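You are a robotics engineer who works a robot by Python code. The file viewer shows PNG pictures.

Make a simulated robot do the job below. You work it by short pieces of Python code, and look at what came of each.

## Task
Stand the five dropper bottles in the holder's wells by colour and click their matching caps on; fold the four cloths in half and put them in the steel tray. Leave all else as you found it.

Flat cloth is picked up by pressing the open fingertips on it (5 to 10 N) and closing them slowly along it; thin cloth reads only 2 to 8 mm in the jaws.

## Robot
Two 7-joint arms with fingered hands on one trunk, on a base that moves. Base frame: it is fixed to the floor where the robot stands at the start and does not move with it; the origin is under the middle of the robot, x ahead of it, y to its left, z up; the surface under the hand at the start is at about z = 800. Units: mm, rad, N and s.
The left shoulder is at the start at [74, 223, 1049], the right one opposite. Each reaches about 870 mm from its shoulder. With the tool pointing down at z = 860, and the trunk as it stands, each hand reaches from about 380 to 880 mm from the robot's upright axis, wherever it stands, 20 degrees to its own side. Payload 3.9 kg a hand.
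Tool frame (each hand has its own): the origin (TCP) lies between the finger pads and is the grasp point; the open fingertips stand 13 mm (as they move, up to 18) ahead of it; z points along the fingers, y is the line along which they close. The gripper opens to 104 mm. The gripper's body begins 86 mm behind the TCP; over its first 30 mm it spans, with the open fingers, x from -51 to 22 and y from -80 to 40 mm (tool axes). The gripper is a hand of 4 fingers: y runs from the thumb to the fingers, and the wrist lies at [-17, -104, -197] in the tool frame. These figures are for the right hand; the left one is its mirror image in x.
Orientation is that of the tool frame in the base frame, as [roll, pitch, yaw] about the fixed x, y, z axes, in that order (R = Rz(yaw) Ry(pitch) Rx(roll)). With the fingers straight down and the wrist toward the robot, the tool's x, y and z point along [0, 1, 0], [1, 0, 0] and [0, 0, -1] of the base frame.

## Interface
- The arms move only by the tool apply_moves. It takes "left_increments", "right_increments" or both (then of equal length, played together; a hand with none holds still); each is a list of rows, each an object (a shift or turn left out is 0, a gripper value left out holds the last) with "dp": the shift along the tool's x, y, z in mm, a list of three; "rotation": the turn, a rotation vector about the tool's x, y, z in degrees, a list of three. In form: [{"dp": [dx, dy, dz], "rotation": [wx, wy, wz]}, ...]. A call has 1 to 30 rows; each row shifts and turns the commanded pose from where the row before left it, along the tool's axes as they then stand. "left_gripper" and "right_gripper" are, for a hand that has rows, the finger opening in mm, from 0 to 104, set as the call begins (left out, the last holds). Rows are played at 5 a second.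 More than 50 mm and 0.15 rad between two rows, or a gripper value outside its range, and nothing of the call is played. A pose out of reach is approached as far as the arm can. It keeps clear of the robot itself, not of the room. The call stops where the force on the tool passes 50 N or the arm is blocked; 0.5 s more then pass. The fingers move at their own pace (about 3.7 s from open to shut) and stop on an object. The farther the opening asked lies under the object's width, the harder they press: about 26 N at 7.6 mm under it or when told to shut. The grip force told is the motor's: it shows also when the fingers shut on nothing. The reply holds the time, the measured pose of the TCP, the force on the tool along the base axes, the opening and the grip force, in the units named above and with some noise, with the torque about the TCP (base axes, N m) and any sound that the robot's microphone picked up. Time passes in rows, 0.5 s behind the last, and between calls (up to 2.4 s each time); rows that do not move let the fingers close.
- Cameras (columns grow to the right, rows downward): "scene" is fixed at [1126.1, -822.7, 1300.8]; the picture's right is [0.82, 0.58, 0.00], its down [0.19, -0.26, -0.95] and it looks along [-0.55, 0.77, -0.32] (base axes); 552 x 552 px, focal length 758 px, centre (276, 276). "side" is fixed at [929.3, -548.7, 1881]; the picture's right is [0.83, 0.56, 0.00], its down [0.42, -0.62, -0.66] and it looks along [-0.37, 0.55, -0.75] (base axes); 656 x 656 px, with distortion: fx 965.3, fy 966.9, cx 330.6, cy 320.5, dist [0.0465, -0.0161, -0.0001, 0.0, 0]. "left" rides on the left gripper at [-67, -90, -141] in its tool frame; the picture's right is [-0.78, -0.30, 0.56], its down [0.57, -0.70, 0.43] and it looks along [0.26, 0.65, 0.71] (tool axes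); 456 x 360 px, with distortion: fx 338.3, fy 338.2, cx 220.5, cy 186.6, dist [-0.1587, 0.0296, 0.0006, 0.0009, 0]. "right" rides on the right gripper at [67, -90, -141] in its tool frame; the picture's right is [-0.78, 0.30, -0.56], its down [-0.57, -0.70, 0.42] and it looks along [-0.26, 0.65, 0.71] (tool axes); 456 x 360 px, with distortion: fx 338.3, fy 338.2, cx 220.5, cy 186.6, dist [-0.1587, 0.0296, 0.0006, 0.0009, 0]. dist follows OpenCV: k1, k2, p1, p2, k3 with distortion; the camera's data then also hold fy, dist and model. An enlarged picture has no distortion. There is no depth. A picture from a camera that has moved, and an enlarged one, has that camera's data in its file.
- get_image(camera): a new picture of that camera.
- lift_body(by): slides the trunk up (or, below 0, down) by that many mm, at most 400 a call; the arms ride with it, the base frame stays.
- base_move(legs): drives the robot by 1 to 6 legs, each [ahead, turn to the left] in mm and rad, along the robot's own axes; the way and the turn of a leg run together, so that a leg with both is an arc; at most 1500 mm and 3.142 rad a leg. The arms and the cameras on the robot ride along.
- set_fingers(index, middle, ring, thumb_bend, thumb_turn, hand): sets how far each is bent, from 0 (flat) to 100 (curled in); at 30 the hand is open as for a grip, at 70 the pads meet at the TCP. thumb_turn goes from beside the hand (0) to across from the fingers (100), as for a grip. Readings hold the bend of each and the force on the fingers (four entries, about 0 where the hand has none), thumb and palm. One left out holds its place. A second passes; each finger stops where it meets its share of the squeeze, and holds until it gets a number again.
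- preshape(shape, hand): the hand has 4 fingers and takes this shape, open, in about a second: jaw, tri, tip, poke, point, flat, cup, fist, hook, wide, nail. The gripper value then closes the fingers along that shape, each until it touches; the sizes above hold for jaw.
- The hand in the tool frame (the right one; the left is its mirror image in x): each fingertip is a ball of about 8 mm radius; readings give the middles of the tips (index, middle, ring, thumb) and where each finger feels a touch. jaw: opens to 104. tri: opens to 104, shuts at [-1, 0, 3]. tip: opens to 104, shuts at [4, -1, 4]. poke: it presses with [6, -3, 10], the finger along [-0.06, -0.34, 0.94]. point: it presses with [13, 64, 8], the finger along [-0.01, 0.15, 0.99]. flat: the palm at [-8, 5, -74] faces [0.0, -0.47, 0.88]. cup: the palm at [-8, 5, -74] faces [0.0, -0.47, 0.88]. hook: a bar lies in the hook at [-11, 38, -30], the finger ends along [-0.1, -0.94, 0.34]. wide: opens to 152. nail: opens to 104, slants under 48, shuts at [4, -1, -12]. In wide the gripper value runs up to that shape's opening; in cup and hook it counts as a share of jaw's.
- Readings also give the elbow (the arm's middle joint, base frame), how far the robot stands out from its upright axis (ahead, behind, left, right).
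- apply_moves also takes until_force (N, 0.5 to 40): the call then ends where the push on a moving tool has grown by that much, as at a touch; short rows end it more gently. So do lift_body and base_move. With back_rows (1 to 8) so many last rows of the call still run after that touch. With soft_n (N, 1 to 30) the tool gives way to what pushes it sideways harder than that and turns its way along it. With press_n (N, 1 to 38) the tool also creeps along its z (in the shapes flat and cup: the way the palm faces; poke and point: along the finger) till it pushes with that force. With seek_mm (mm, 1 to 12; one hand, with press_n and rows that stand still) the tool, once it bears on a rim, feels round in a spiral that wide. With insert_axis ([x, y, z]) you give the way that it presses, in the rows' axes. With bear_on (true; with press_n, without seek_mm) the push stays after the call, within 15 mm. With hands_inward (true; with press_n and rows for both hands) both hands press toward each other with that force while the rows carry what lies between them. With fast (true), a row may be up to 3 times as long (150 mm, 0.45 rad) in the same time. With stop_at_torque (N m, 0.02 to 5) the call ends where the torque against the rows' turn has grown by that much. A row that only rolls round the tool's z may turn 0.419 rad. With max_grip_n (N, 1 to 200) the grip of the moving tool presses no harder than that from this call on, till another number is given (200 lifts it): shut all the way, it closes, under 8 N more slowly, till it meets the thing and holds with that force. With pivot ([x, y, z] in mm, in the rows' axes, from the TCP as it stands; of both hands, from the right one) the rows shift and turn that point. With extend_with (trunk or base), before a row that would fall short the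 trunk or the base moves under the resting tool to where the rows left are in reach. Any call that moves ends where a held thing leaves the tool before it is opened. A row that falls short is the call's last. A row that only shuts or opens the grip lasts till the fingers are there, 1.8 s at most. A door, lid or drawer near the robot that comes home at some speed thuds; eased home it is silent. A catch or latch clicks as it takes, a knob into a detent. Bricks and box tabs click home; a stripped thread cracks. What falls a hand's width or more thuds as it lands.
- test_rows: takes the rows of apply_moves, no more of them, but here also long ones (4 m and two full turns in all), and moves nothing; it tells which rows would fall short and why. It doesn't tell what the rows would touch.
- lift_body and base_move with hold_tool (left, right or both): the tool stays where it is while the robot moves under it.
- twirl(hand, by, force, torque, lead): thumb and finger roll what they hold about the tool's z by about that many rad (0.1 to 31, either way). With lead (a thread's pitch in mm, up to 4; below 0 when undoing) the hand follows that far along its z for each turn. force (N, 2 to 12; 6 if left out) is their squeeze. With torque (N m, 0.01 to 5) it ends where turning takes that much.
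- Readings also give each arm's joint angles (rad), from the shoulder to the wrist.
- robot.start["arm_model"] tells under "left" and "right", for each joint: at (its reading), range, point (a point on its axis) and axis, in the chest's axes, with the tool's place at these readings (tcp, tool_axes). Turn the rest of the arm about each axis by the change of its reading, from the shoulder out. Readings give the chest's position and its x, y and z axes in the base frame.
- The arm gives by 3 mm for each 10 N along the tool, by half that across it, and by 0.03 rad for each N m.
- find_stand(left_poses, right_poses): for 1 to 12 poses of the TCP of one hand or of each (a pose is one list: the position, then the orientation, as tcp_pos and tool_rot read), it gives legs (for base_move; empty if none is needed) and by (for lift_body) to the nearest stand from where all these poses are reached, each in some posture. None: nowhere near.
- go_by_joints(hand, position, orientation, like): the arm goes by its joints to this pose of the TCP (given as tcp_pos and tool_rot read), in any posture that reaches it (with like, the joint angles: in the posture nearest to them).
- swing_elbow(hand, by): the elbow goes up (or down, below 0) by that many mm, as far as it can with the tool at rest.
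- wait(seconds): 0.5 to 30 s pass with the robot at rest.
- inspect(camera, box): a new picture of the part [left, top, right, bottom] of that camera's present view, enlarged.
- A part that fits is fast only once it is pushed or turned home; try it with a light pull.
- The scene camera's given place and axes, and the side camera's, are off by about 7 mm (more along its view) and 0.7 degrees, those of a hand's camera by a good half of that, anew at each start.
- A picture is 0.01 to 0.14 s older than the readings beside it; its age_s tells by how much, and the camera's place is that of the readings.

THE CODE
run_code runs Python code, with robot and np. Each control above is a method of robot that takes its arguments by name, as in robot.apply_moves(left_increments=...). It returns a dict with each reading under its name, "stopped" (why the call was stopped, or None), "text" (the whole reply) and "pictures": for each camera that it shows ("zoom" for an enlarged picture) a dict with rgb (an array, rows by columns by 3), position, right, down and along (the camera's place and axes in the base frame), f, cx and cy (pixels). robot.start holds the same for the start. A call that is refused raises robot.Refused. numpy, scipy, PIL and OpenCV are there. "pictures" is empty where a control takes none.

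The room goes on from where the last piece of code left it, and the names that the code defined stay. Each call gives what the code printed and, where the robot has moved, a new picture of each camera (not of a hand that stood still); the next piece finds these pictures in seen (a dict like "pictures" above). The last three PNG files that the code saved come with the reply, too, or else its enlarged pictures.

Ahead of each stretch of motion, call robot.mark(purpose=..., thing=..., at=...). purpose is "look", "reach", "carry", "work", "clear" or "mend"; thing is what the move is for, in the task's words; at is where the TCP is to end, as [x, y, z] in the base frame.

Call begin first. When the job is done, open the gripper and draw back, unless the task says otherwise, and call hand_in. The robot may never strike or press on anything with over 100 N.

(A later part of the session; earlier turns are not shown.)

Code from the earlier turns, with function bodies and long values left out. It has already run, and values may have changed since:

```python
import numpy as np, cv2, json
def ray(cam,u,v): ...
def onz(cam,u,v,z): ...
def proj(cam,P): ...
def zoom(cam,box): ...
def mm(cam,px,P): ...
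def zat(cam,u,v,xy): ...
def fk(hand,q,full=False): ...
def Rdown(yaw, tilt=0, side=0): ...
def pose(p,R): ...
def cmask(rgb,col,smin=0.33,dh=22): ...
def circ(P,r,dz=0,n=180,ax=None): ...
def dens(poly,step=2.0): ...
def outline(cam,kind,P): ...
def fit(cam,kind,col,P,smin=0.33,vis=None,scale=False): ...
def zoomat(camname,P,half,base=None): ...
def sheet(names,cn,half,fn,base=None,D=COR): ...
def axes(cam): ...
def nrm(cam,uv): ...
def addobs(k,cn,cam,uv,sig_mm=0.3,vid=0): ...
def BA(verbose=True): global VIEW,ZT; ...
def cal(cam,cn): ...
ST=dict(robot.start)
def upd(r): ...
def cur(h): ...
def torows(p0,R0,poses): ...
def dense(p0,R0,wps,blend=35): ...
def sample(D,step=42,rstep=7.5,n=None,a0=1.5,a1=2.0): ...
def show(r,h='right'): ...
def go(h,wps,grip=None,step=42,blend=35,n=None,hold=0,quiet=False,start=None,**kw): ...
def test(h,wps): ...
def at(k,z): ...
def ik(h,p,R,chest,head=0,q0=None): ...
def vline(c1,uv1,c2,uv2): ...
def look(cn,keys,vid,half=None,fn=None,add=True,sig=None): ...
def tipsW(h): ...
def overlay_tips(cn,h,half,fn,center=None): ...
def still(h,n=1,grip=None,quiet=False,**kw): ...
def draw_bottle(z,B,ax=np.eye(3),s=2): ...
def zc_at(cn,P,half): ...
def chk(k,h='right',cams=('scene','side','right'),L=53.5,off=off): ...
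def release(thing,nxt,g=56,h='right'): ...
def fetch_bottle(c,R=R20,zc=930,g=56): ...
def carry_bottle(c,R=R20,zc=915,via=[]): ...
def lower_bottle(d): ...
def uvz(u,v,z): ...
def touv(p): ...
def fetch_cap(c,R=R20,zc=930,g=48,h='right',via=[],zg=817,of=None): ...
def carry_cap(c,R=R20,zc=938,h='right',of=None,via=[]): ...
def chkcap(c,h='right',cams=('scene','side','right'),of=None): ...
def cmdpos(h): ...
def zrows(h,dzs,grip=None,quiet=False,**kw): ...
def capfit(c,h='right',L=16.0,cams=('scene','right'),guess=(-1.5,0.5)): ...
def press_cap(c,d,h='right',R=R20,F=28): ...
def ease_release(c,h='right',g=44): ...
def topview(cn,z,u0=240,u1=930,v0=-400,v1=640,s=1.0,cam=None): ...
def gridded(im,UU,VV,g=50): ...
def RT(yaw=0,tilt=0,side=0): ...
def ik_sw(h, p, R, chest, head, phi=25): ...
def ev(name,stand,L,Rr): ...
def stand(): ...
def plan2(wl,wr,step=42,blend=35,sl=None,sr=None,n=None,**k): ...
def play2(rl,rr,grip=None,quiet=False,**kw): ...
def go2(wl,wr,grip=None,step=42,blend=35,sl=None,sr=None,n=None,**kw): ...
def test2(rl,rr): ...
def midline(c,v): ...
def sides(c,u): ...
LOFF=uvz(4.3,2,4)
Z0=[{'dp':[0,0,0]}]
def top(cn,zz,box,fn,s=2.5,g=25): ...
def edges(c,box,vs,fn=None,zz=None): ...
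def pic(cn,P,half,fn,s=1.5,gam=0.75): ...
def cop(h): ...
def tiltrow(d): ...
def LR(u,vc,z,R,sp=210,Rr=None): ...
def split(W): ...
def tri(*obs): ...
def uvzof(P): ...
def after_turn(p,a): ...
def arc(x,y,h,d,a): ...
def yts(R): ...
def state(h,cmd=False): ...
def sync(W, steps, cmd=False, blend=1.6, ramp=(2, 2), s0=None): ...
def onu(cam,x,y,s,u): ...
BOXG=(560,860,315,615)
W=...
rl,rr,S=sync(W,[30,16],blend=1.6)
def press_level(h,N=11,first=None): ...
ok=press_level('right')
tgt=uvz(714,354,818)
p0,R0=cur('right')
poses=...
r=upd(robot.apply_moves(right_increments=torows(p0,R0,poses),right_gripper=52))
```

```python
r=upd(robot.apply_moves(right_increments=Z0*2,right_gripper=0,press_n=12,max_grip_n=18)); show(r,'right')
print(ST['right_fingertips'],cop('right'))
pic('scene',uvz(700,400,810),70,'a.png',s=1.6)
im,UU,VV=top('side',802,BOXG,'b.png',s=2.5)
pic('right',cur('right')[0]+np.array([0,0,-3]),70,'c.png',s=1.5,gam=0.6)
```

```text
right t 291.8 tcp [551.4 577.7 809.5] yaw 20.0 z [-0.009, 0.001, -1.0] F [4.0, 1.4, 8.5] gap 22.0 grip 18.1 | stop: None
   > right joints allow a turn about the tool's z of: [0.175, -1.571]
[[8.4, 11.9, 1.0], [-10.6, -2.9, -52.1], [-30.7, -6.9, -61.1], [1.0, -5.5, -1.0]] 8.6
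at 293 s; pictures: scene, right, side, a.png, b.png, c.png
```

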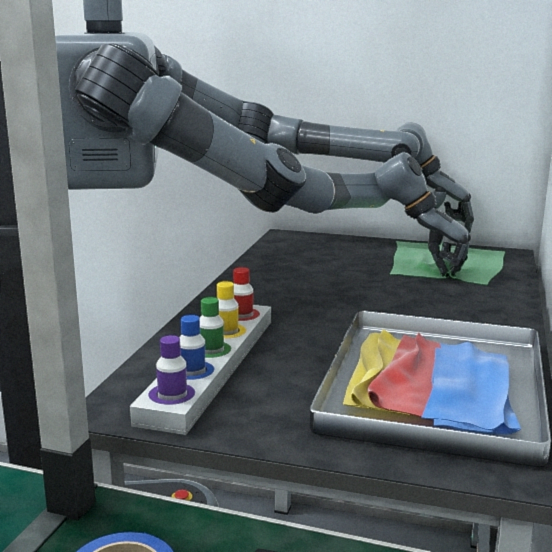

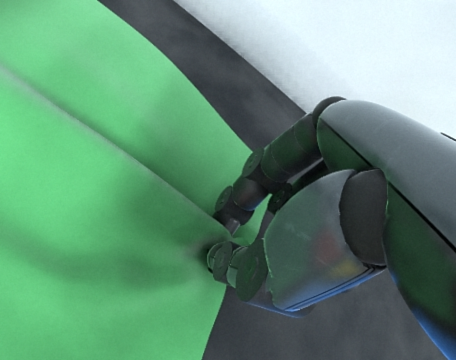

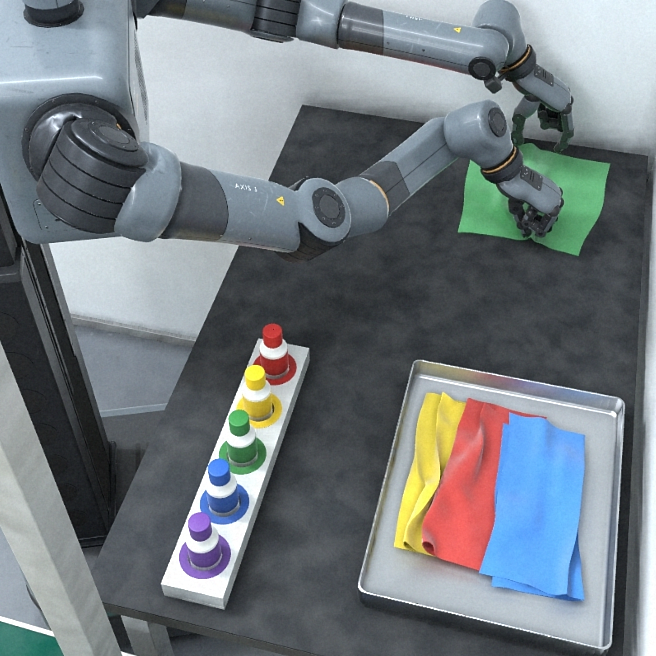

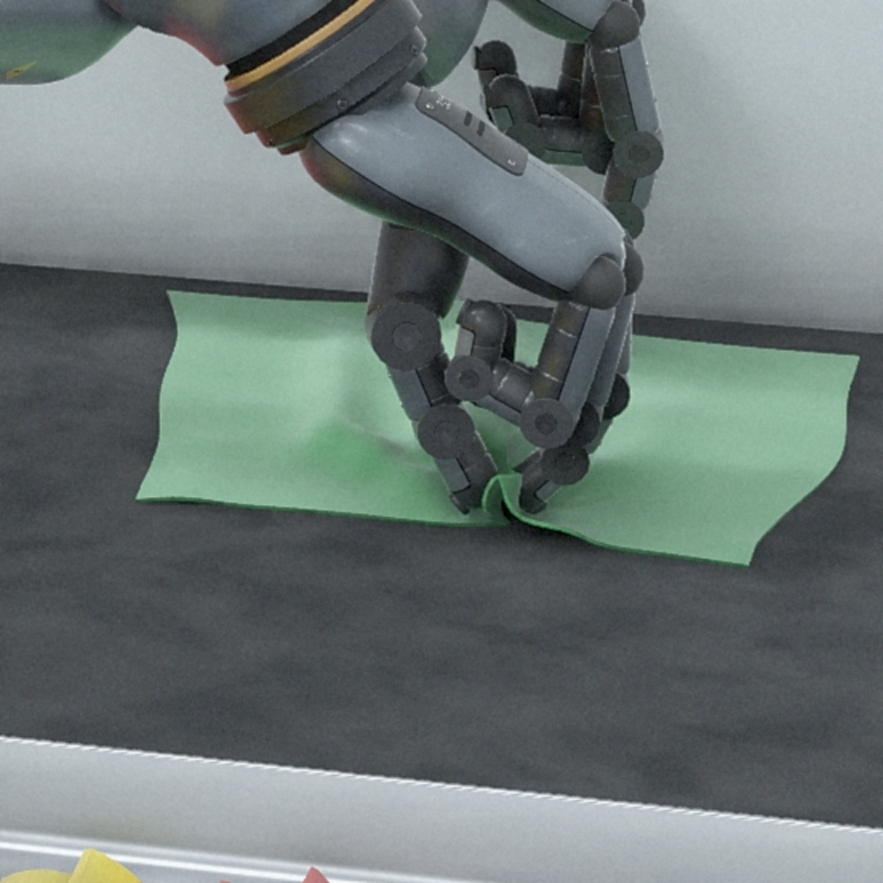

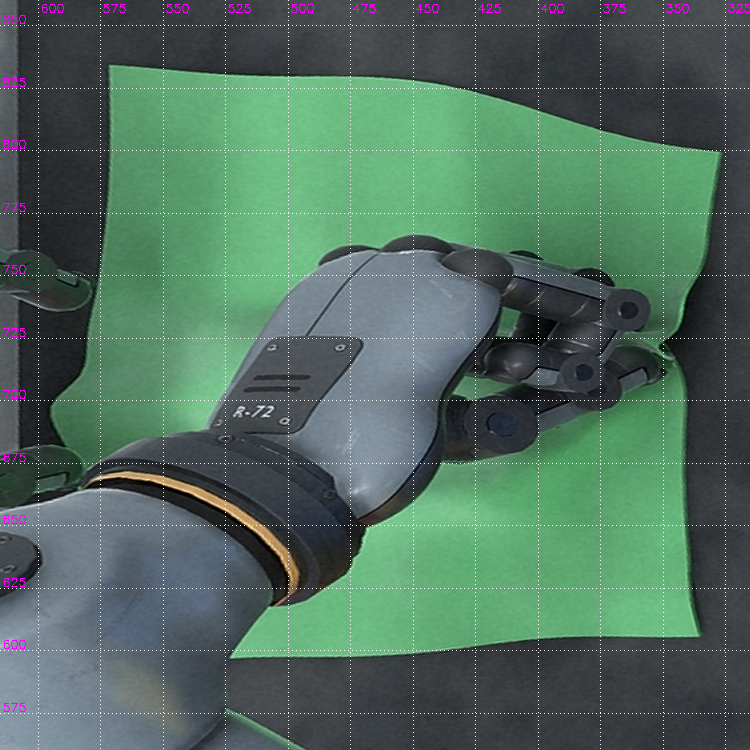

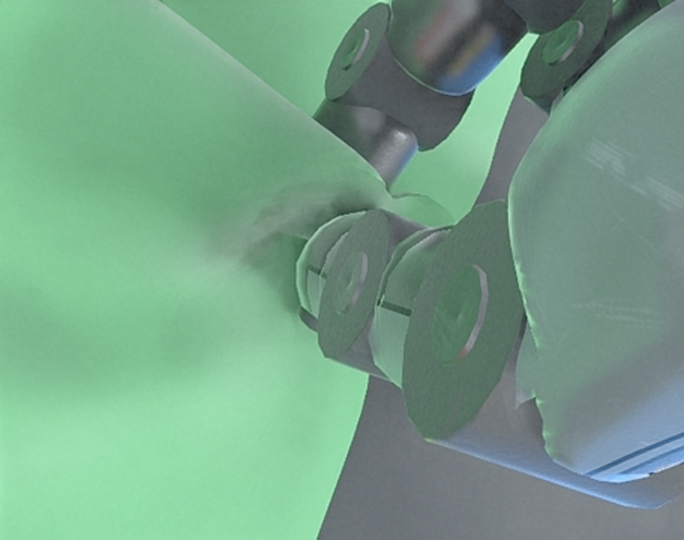

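```python
tgt=uvz(716,343,830)
robot.mark(purpose='work',thing='green cloth',at=[float(x) for x in tgt])
p0=cmdpos('right'); R0=cur('right')[1]; print(uvzof(p0))
poses=[(uvz(u,v,z),RT(0,-0.5)) for u,v,z in [(715,354,808),(715,354,814),(715.5,352,820),(716,348,826),(716,343,830)]]
r=upd(robot.apply_moves(right_increments=torows(p0,R0,poses))); show(r,'right'); print(ST['right_fingertips'])
zc=pic('scene',uvz(700,450,810),75,'a.png',s=1.6)
im,UU,VV=top('side',802,BOXG,'b.png',s=2.5)
im,UU,VV=top('scene',802,BOXG,'c.png',s=2.5)
```

```text
[714.3 353.6 805.7]
right t 294.3 tcp [554.3 567.  829.3] yaw 20.0 z [-0.017, -0.014, -1.0] F [-0.2, 0.2, -0.5] gap 7.7 grip 18.1 | stop: None
   > right joints allow a turn about the tool's z of: [0.349, -1.571]
[[7.5, 8.3, 1.2], [-11.2, -2.4, -57.0], [-30.9, -3.8, -64.5], [-2.1, -3.9, 0.9]]
at 294 s; pictures: scene, right, side, a.png, b.png, c.png
```

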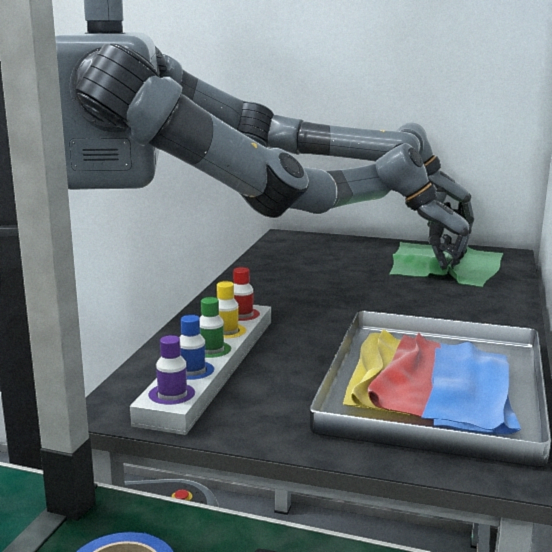

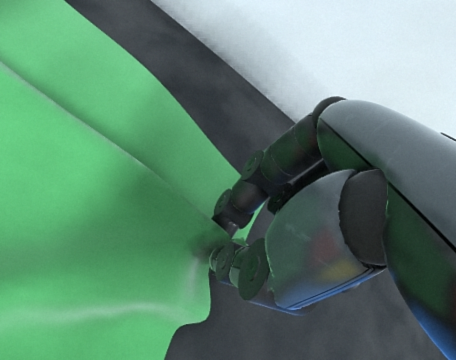

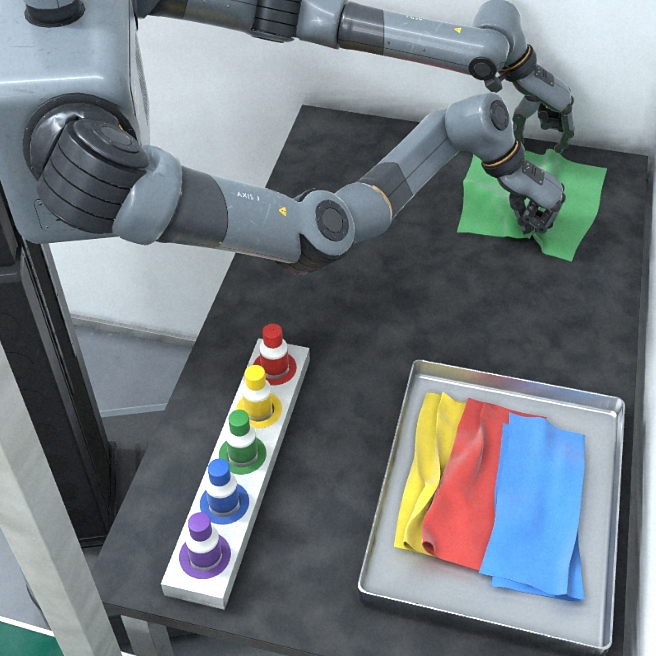

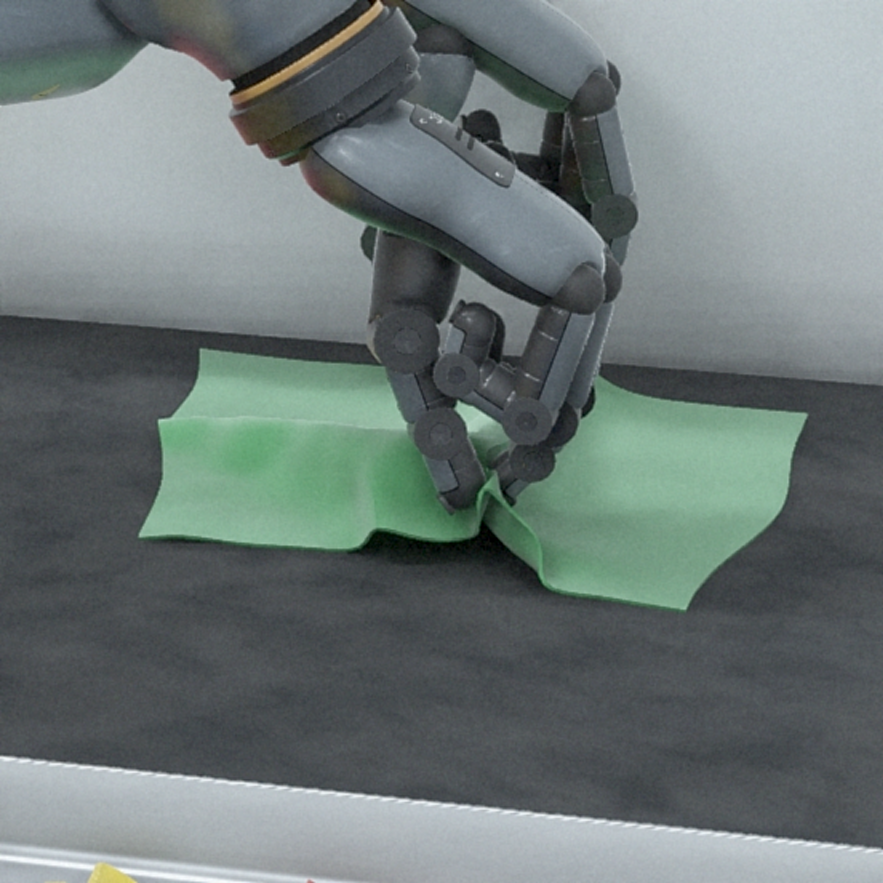

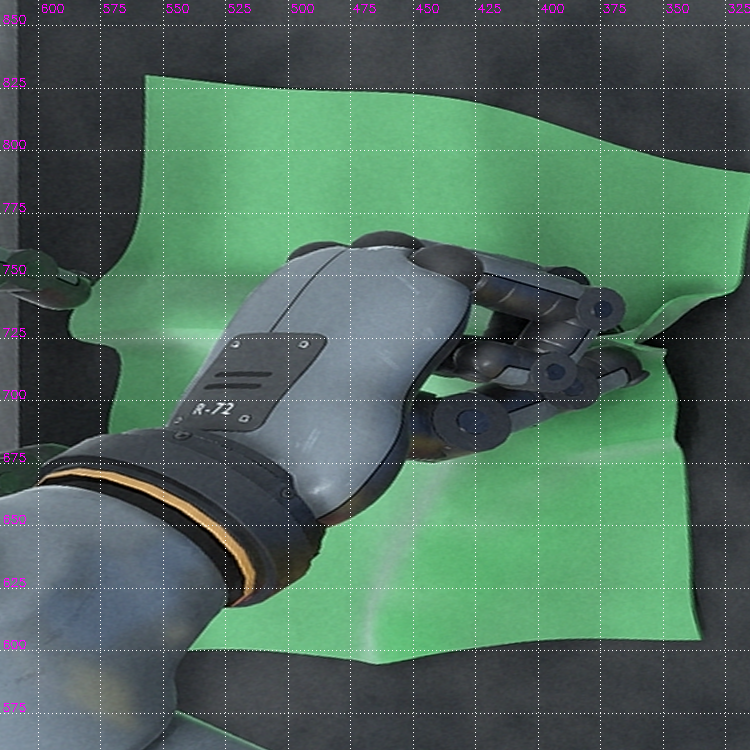

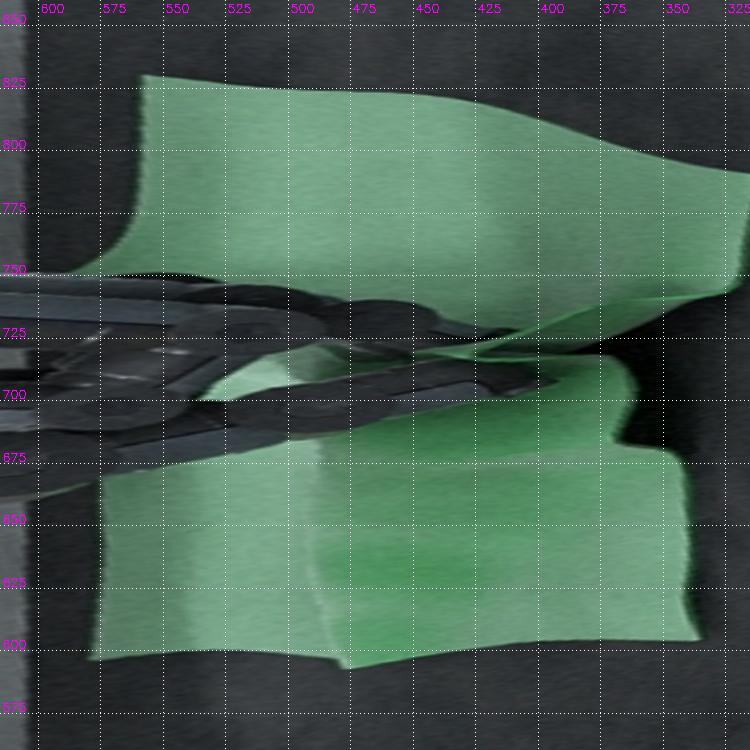

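```python
tgt=uvz(726,545,818)-LOFF
robot.mark(purpose='reach',thing='green cloth',at=[float(x) for x in tgt])
r=go('left',[(uvz(724,545,838)-LOFF,RT(6,-0.7)),(tgt,RT(5,-0.7))],n=5,blend=6,quiet=True,grip=42)
print(r['stopped'],state('left').round(1),ST['left_fingertips']); stand()
ok=press_level('left',11)
print(ST['left_fingertips'],[uvzof(t+LOFF) for t in tipsW('left')[[0,3]]])
im,UU,VV=top('side',802,BOXG,'b.png',s=2.5)
pic('left',uvz(726,530,815),110,'c.png',s=2,gam=0.7)
```

```text
None [726.  544.9 818.1   5.3  -1.   -0.2] [[-9.1, 28.3, 5.1], [11.6, -4.0, -45.6], [30.1, -6.5, -54.0], [0.8, -29.1, 2.7]]
stand [83.7 61.7] 22.1 chest z 1195.0 elbows [([289.0, 449.0], 1076.0), ([441.0, 25.0], 1043.1)] [830.0, 240.0, 360.0, 290.0]
11.2 [727.2 545.  813.4   5.3  -0.2  -0.3] [-1.3, 1.3, 9.6]
[[-8.4, 25.8, 3.6], [11.6, -4.0, -45.6], [30.1, -6.5, -54.0], [0.3, -30.1, 2.9]] [array([753.7, 539. , 809.7]), array([697.2, 542.5, 810.6])]
at 297 s; pictures: scene, left, side, b.png, c.png
```

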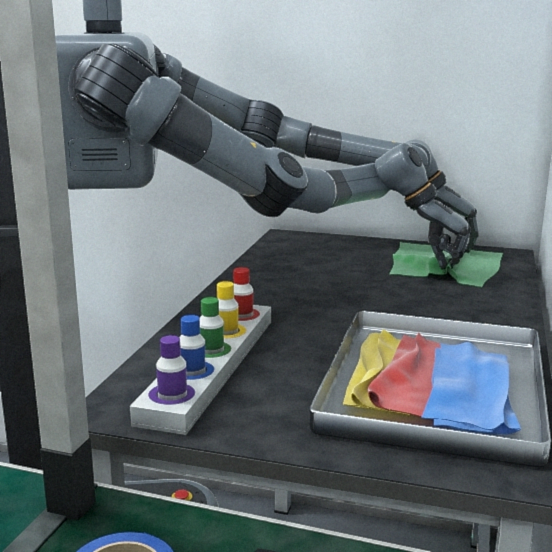

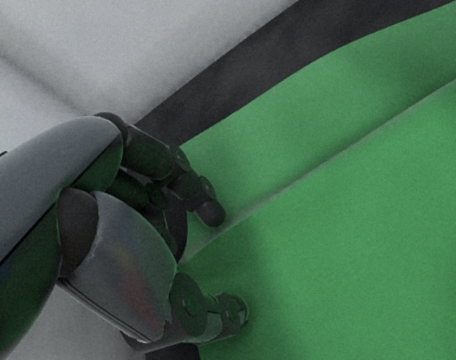

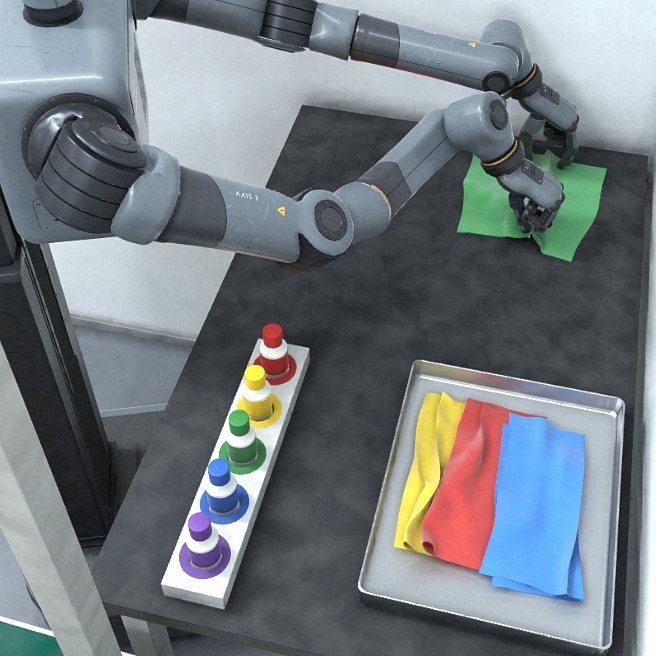

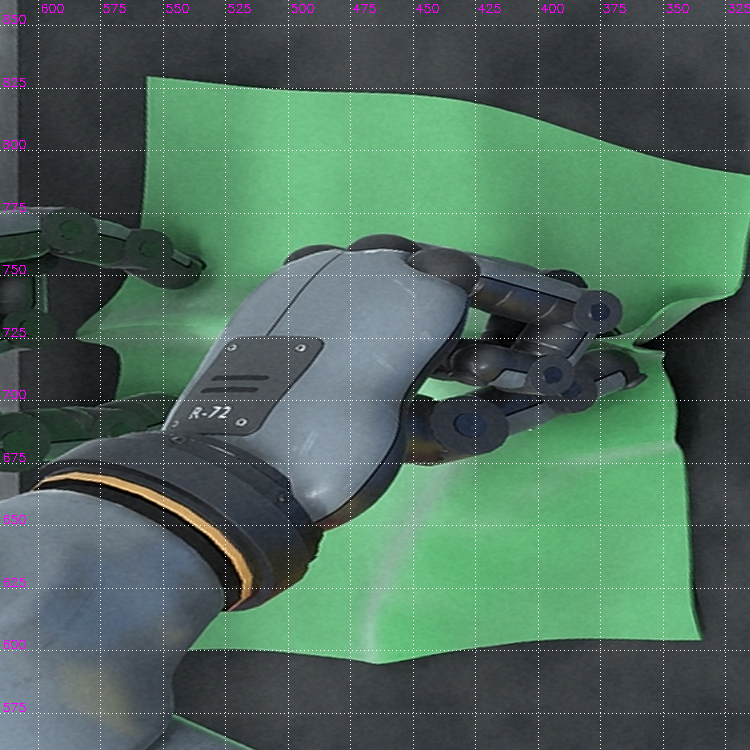

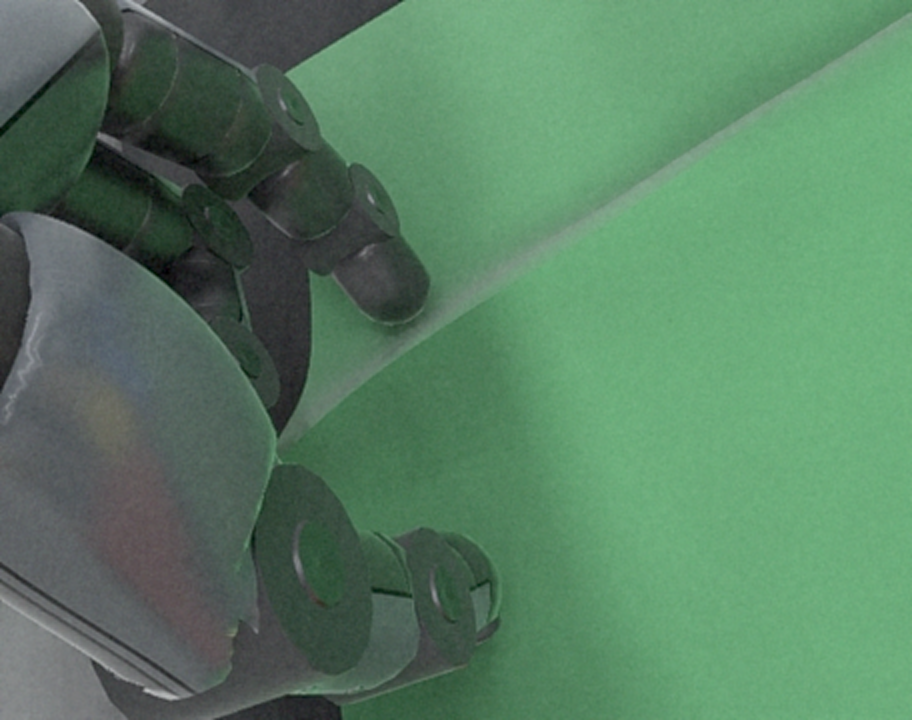

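```python
r=upd(robot.apply_moves(left_increments=Z0*2,left_gripper=0,press_n=11,max_grip_n=18)); show(r,'left')
print(ST['left_fingertips'],cop('left'))
im,UU,VV=top('side',802,BOXG,'a.png',s=2.5)
im,UU,VV=top('scene',802,BOXG,'b.png',s=2.5)
pic('left',cur('left')[0]+np.array([0,0,-3]),90,'c.png',s=1.8,gam=0.7)
```

```text
left t 299.1 tcp [496.  756.4 807.9] yaw 24.9 z [-0.002, -0.001, -1.0] F [3.0, 2.0, 7.6] gap 16.4 grip 18.3 | stop: None
   > left joints allow a turn about the tool's z of: [0.0, -0.175]
[[-7.9, 14.5, 1.8], [11.5, -2.3, -51.6], [30.4, -6.9, -60.4], [-0.4, 0.5, -1.5]] 10.6
at 299 s; pictures: scene, left, side, a.png, b.png, c.png
```

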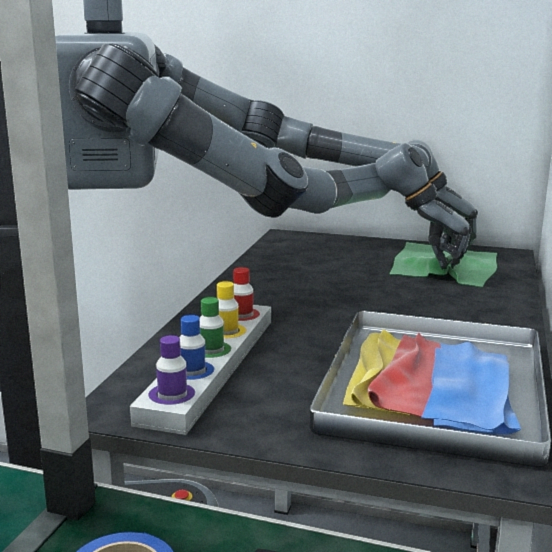

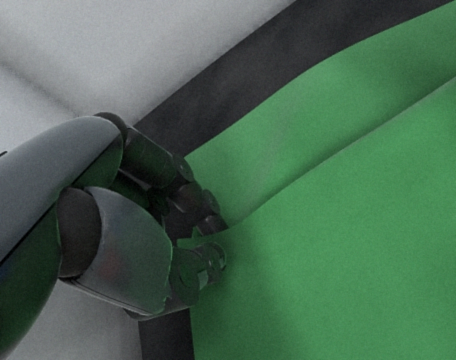

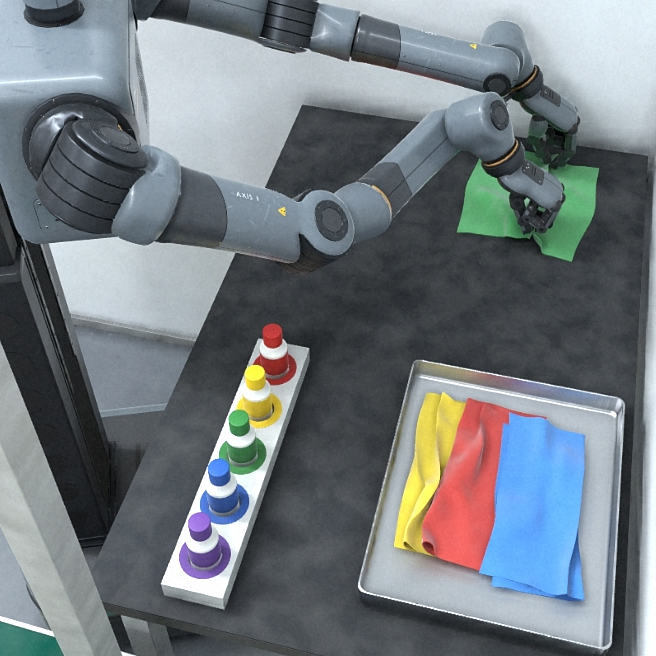

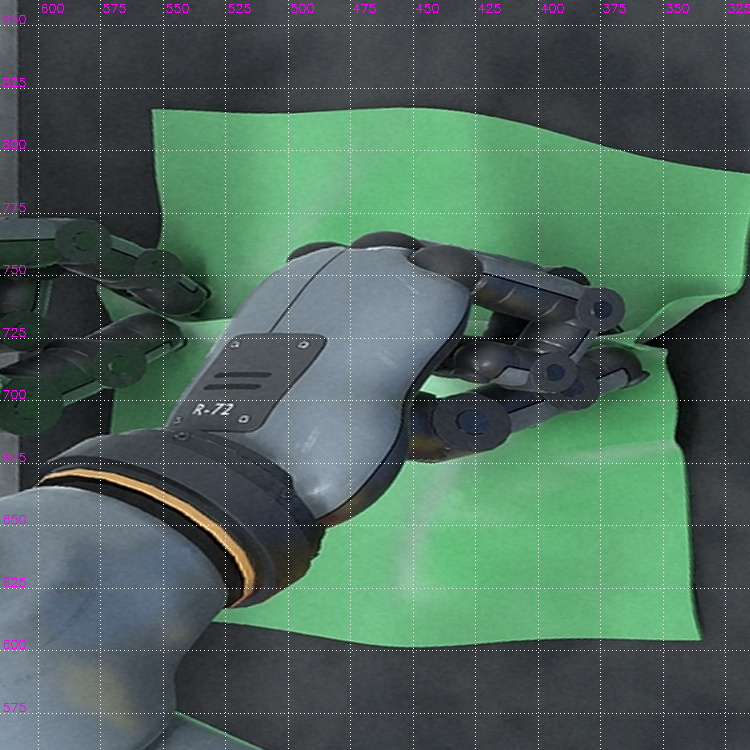

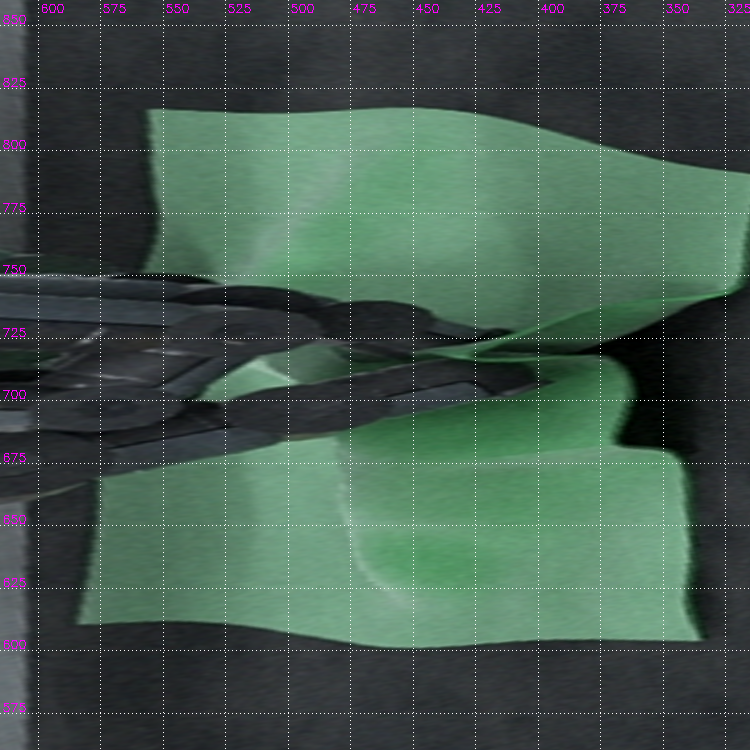

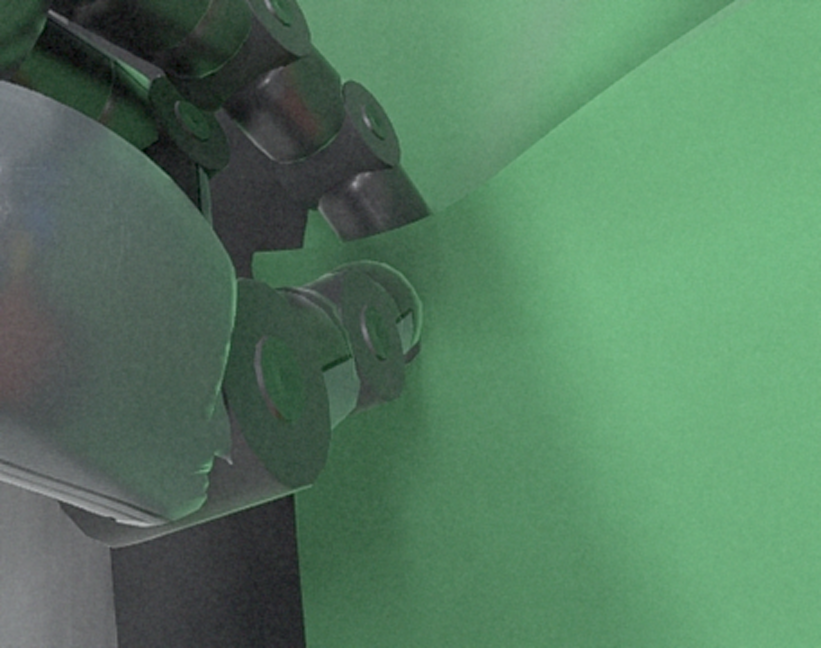

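```python
robot.mark(purpose='work',thing='green cloth',at=[float(x) for x in uvz(688,298,990)])
s0=np.r_[state('left',True),state('right')]; print(s0.round(1))
W=[((725,544,830,5,-0.5),(717,342,840,1,0)),
   ((712,535,900,5,1),(712,331,900,3,1)),
   ((686,502,990,4,4),(688,298,990,4,4))]
rl,rr,S=sync(W,[8,17,22],s0=s0,blend=1.4)
print(S[:,[0,1,2,6,7,8]].round()); ok=test2(rl,rr)
if ok:
    r=play2(rl,rr)
    print(ST['left_fingertips'],ST['right_fingertips'])
    c=uvz(690,400,915)
    zs=pic('side',c,120,'a.png',s=1.4)
    zc=pic('scene',c,80,'b.png',s=1.6)
```

```text
[725.6 544.  805.6   4.9  -0.1   0.  714.9 342.7 829.2  -0.   -1.2  -0.4]
rows 14 spacing [203.0, 203.0, 202.0, 202.0, 203.0, 203.0, 203.0, 204.0, 204.0, 204.0, 204.0, 204.0, 204.0, 204.0]
[[726. 544. 808. 715. 343. 830.]
 [725. 544. 815. 716. 342. 833.]
 [725. 544. 823. 716. 342. 837.]
 [724. 544. 832. 717. 342. 842.]
 [722. 542. 846. 716. 340. 854.]
 [719. 540. 861. 715. 337. 867.]
 [716. 538. 877. 714. 335. 880.]
 [713. 536. 893. 712. 332. 894.]
 [709. 531. 910. 709. 327. 910.]
 [704. 524. 929. 704. 320. 929.]
 [698. 518. 948. 699. 314. 948.]
 [693. 511. 966. 694. 307. 966.]
 [688. 504. 983. 690. 300. 983.]
 [686. 502. 990. 688. 298. 990.]]
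every row is in reach
left t 302.3 uv [684.  500.5] z 986.4 yaw 4.4 F [0.1, -1.0, 0.0] gap 13.6 grip 18.3 ff [0.1, 0.1, 0.1, 0.0, 0.0, 0.0]
right t 302.3 uv [687.6 299. ] z 989.6 yaw 3.9 F [-0.6, 1.2, 0.1] gap 7.7 grip 18.4 ff [0.0, 0.1, 0.0, 0.0, 0.1, 0.1]
stand [83.7 61.7] 22.1 chest z 1194.8 elbows [([227.0, 518.0], 1090.9), ([480.0, -38.0], 1053.2)] [770.0, 240.0, 450.0, 310.0]
[[-7.6, 12.9, 1.5], [11.1, -1.7, -57.9], [29.9, -5.0, -63.9], [-0.2, 0.4, -0.7]] [[7.5, 8.3, 1.2], [-11.2, -2.4, -57.0], [-30.9, -3.8, -64.5], [-2.1, -3.9, 0.9]]
at 304 s; pictures: scene, right, left, side, a.png, b.png
```

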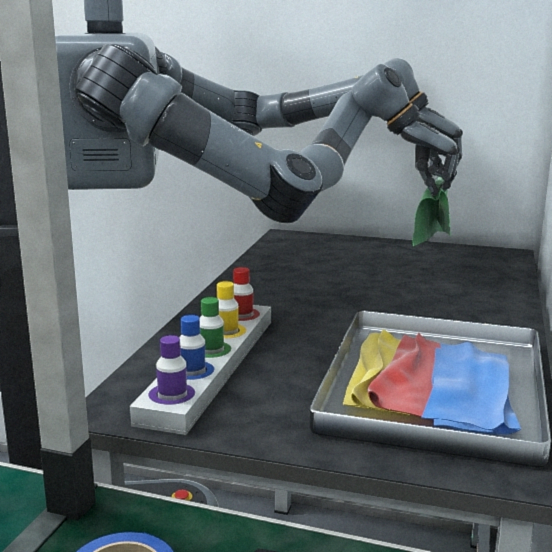

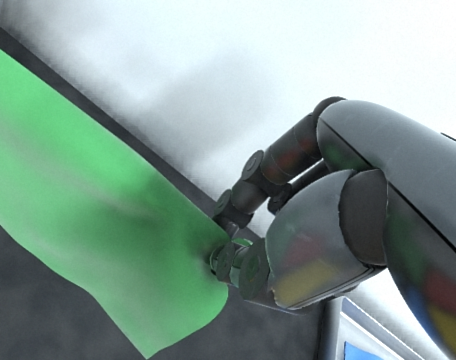

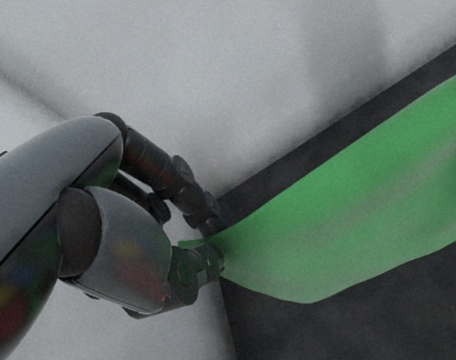

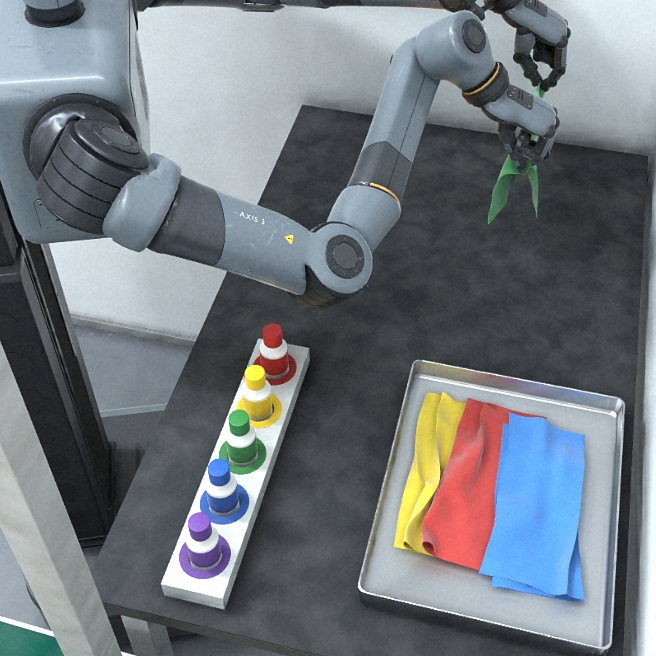

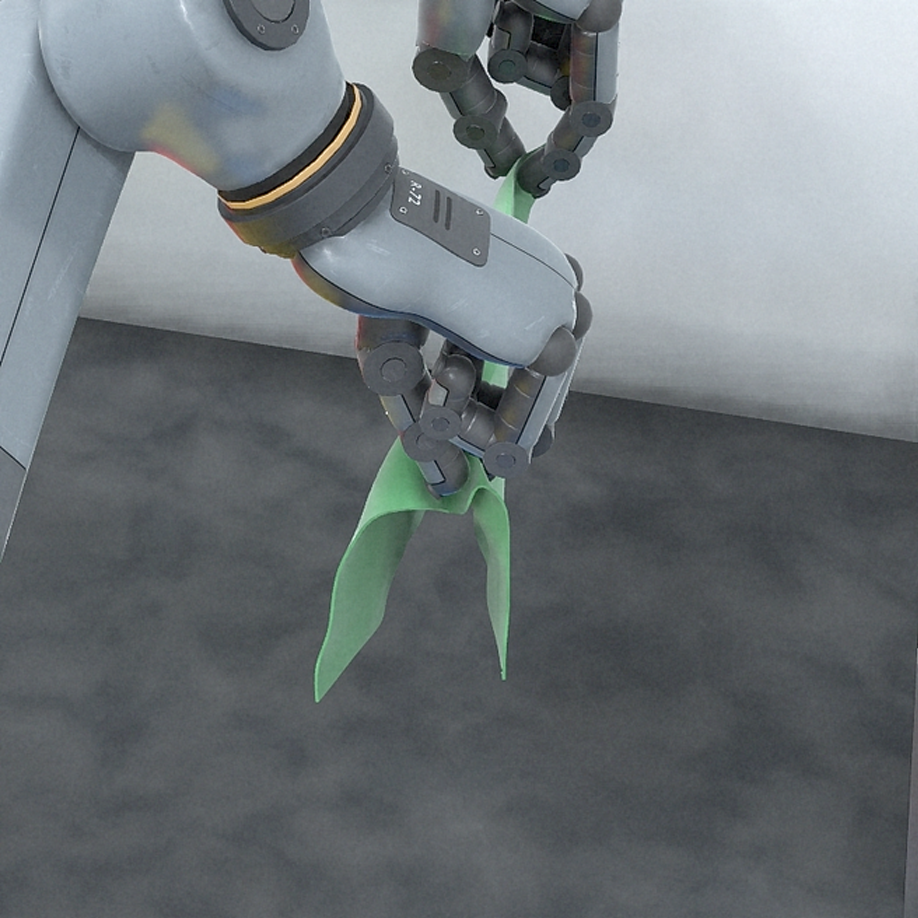

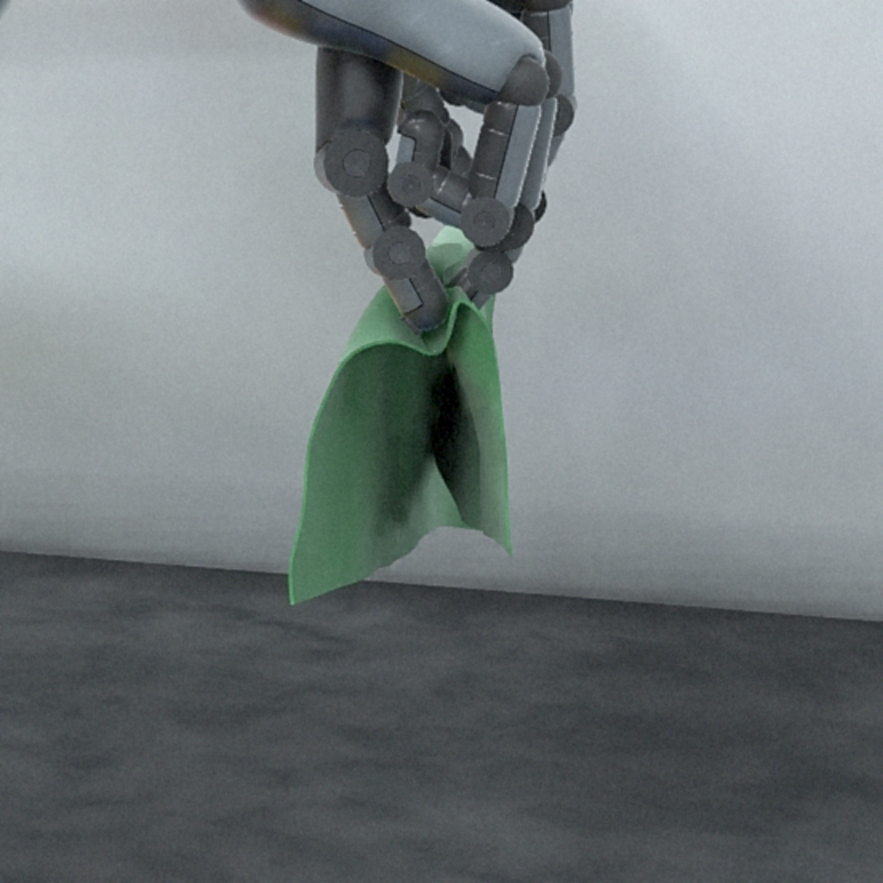

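```python
print('near R',uvzof(tri((zs,317,701,1.4),(zc,292,603,1.6))),'far R',uvzof(tri((zs,504,679,1.4),(zc,511,555,1.6))),state('right').round(1))
robot.mark(purpose='carry',thing='green cloth',at=[float(x) for x in uvz(735,-240,835)])
r=upd(robot.base_move(legs=[[0,-0.42]])); print(r['stopped']); stand()
print(state('left').round(1),state('right').round(1),ST['left_finger_gap'],ST['right_finger_gap'])
c=(cur('left')[0]+cur('right')[0])/2-np.array([0,0,60])
zs=pic('side',c,120,'a.png',s=1.4)
zc=pic('scene',c,85,'b.png',s=1.6)
zl=pic('left',cur('left')[0]+np.array([0,-30,-80]),130,'c.png',s=2,gam=0.7)
```

```text
near R [650.8 274.2 885.5] far R [722.  280.9 907. ] [687.6 299.  989.6   3.9   4.1   0.1]
None
stand [74.7 58.7] -2.8 chest z 1195.1 elbows [([404.0, 415.0], 1089.9), ([403.0, -197.0], 1053.0)] [770.0, 240.0, 450.0, 310.0]
[818.  209.1 990.  -20.8   3.6   0.3] [732.9  22.2 989.3 -20.8   4.    0. ] 13.3 7.7
at 310 s; pictures: scene, right, left, side, a.png, b.png, c.png
```

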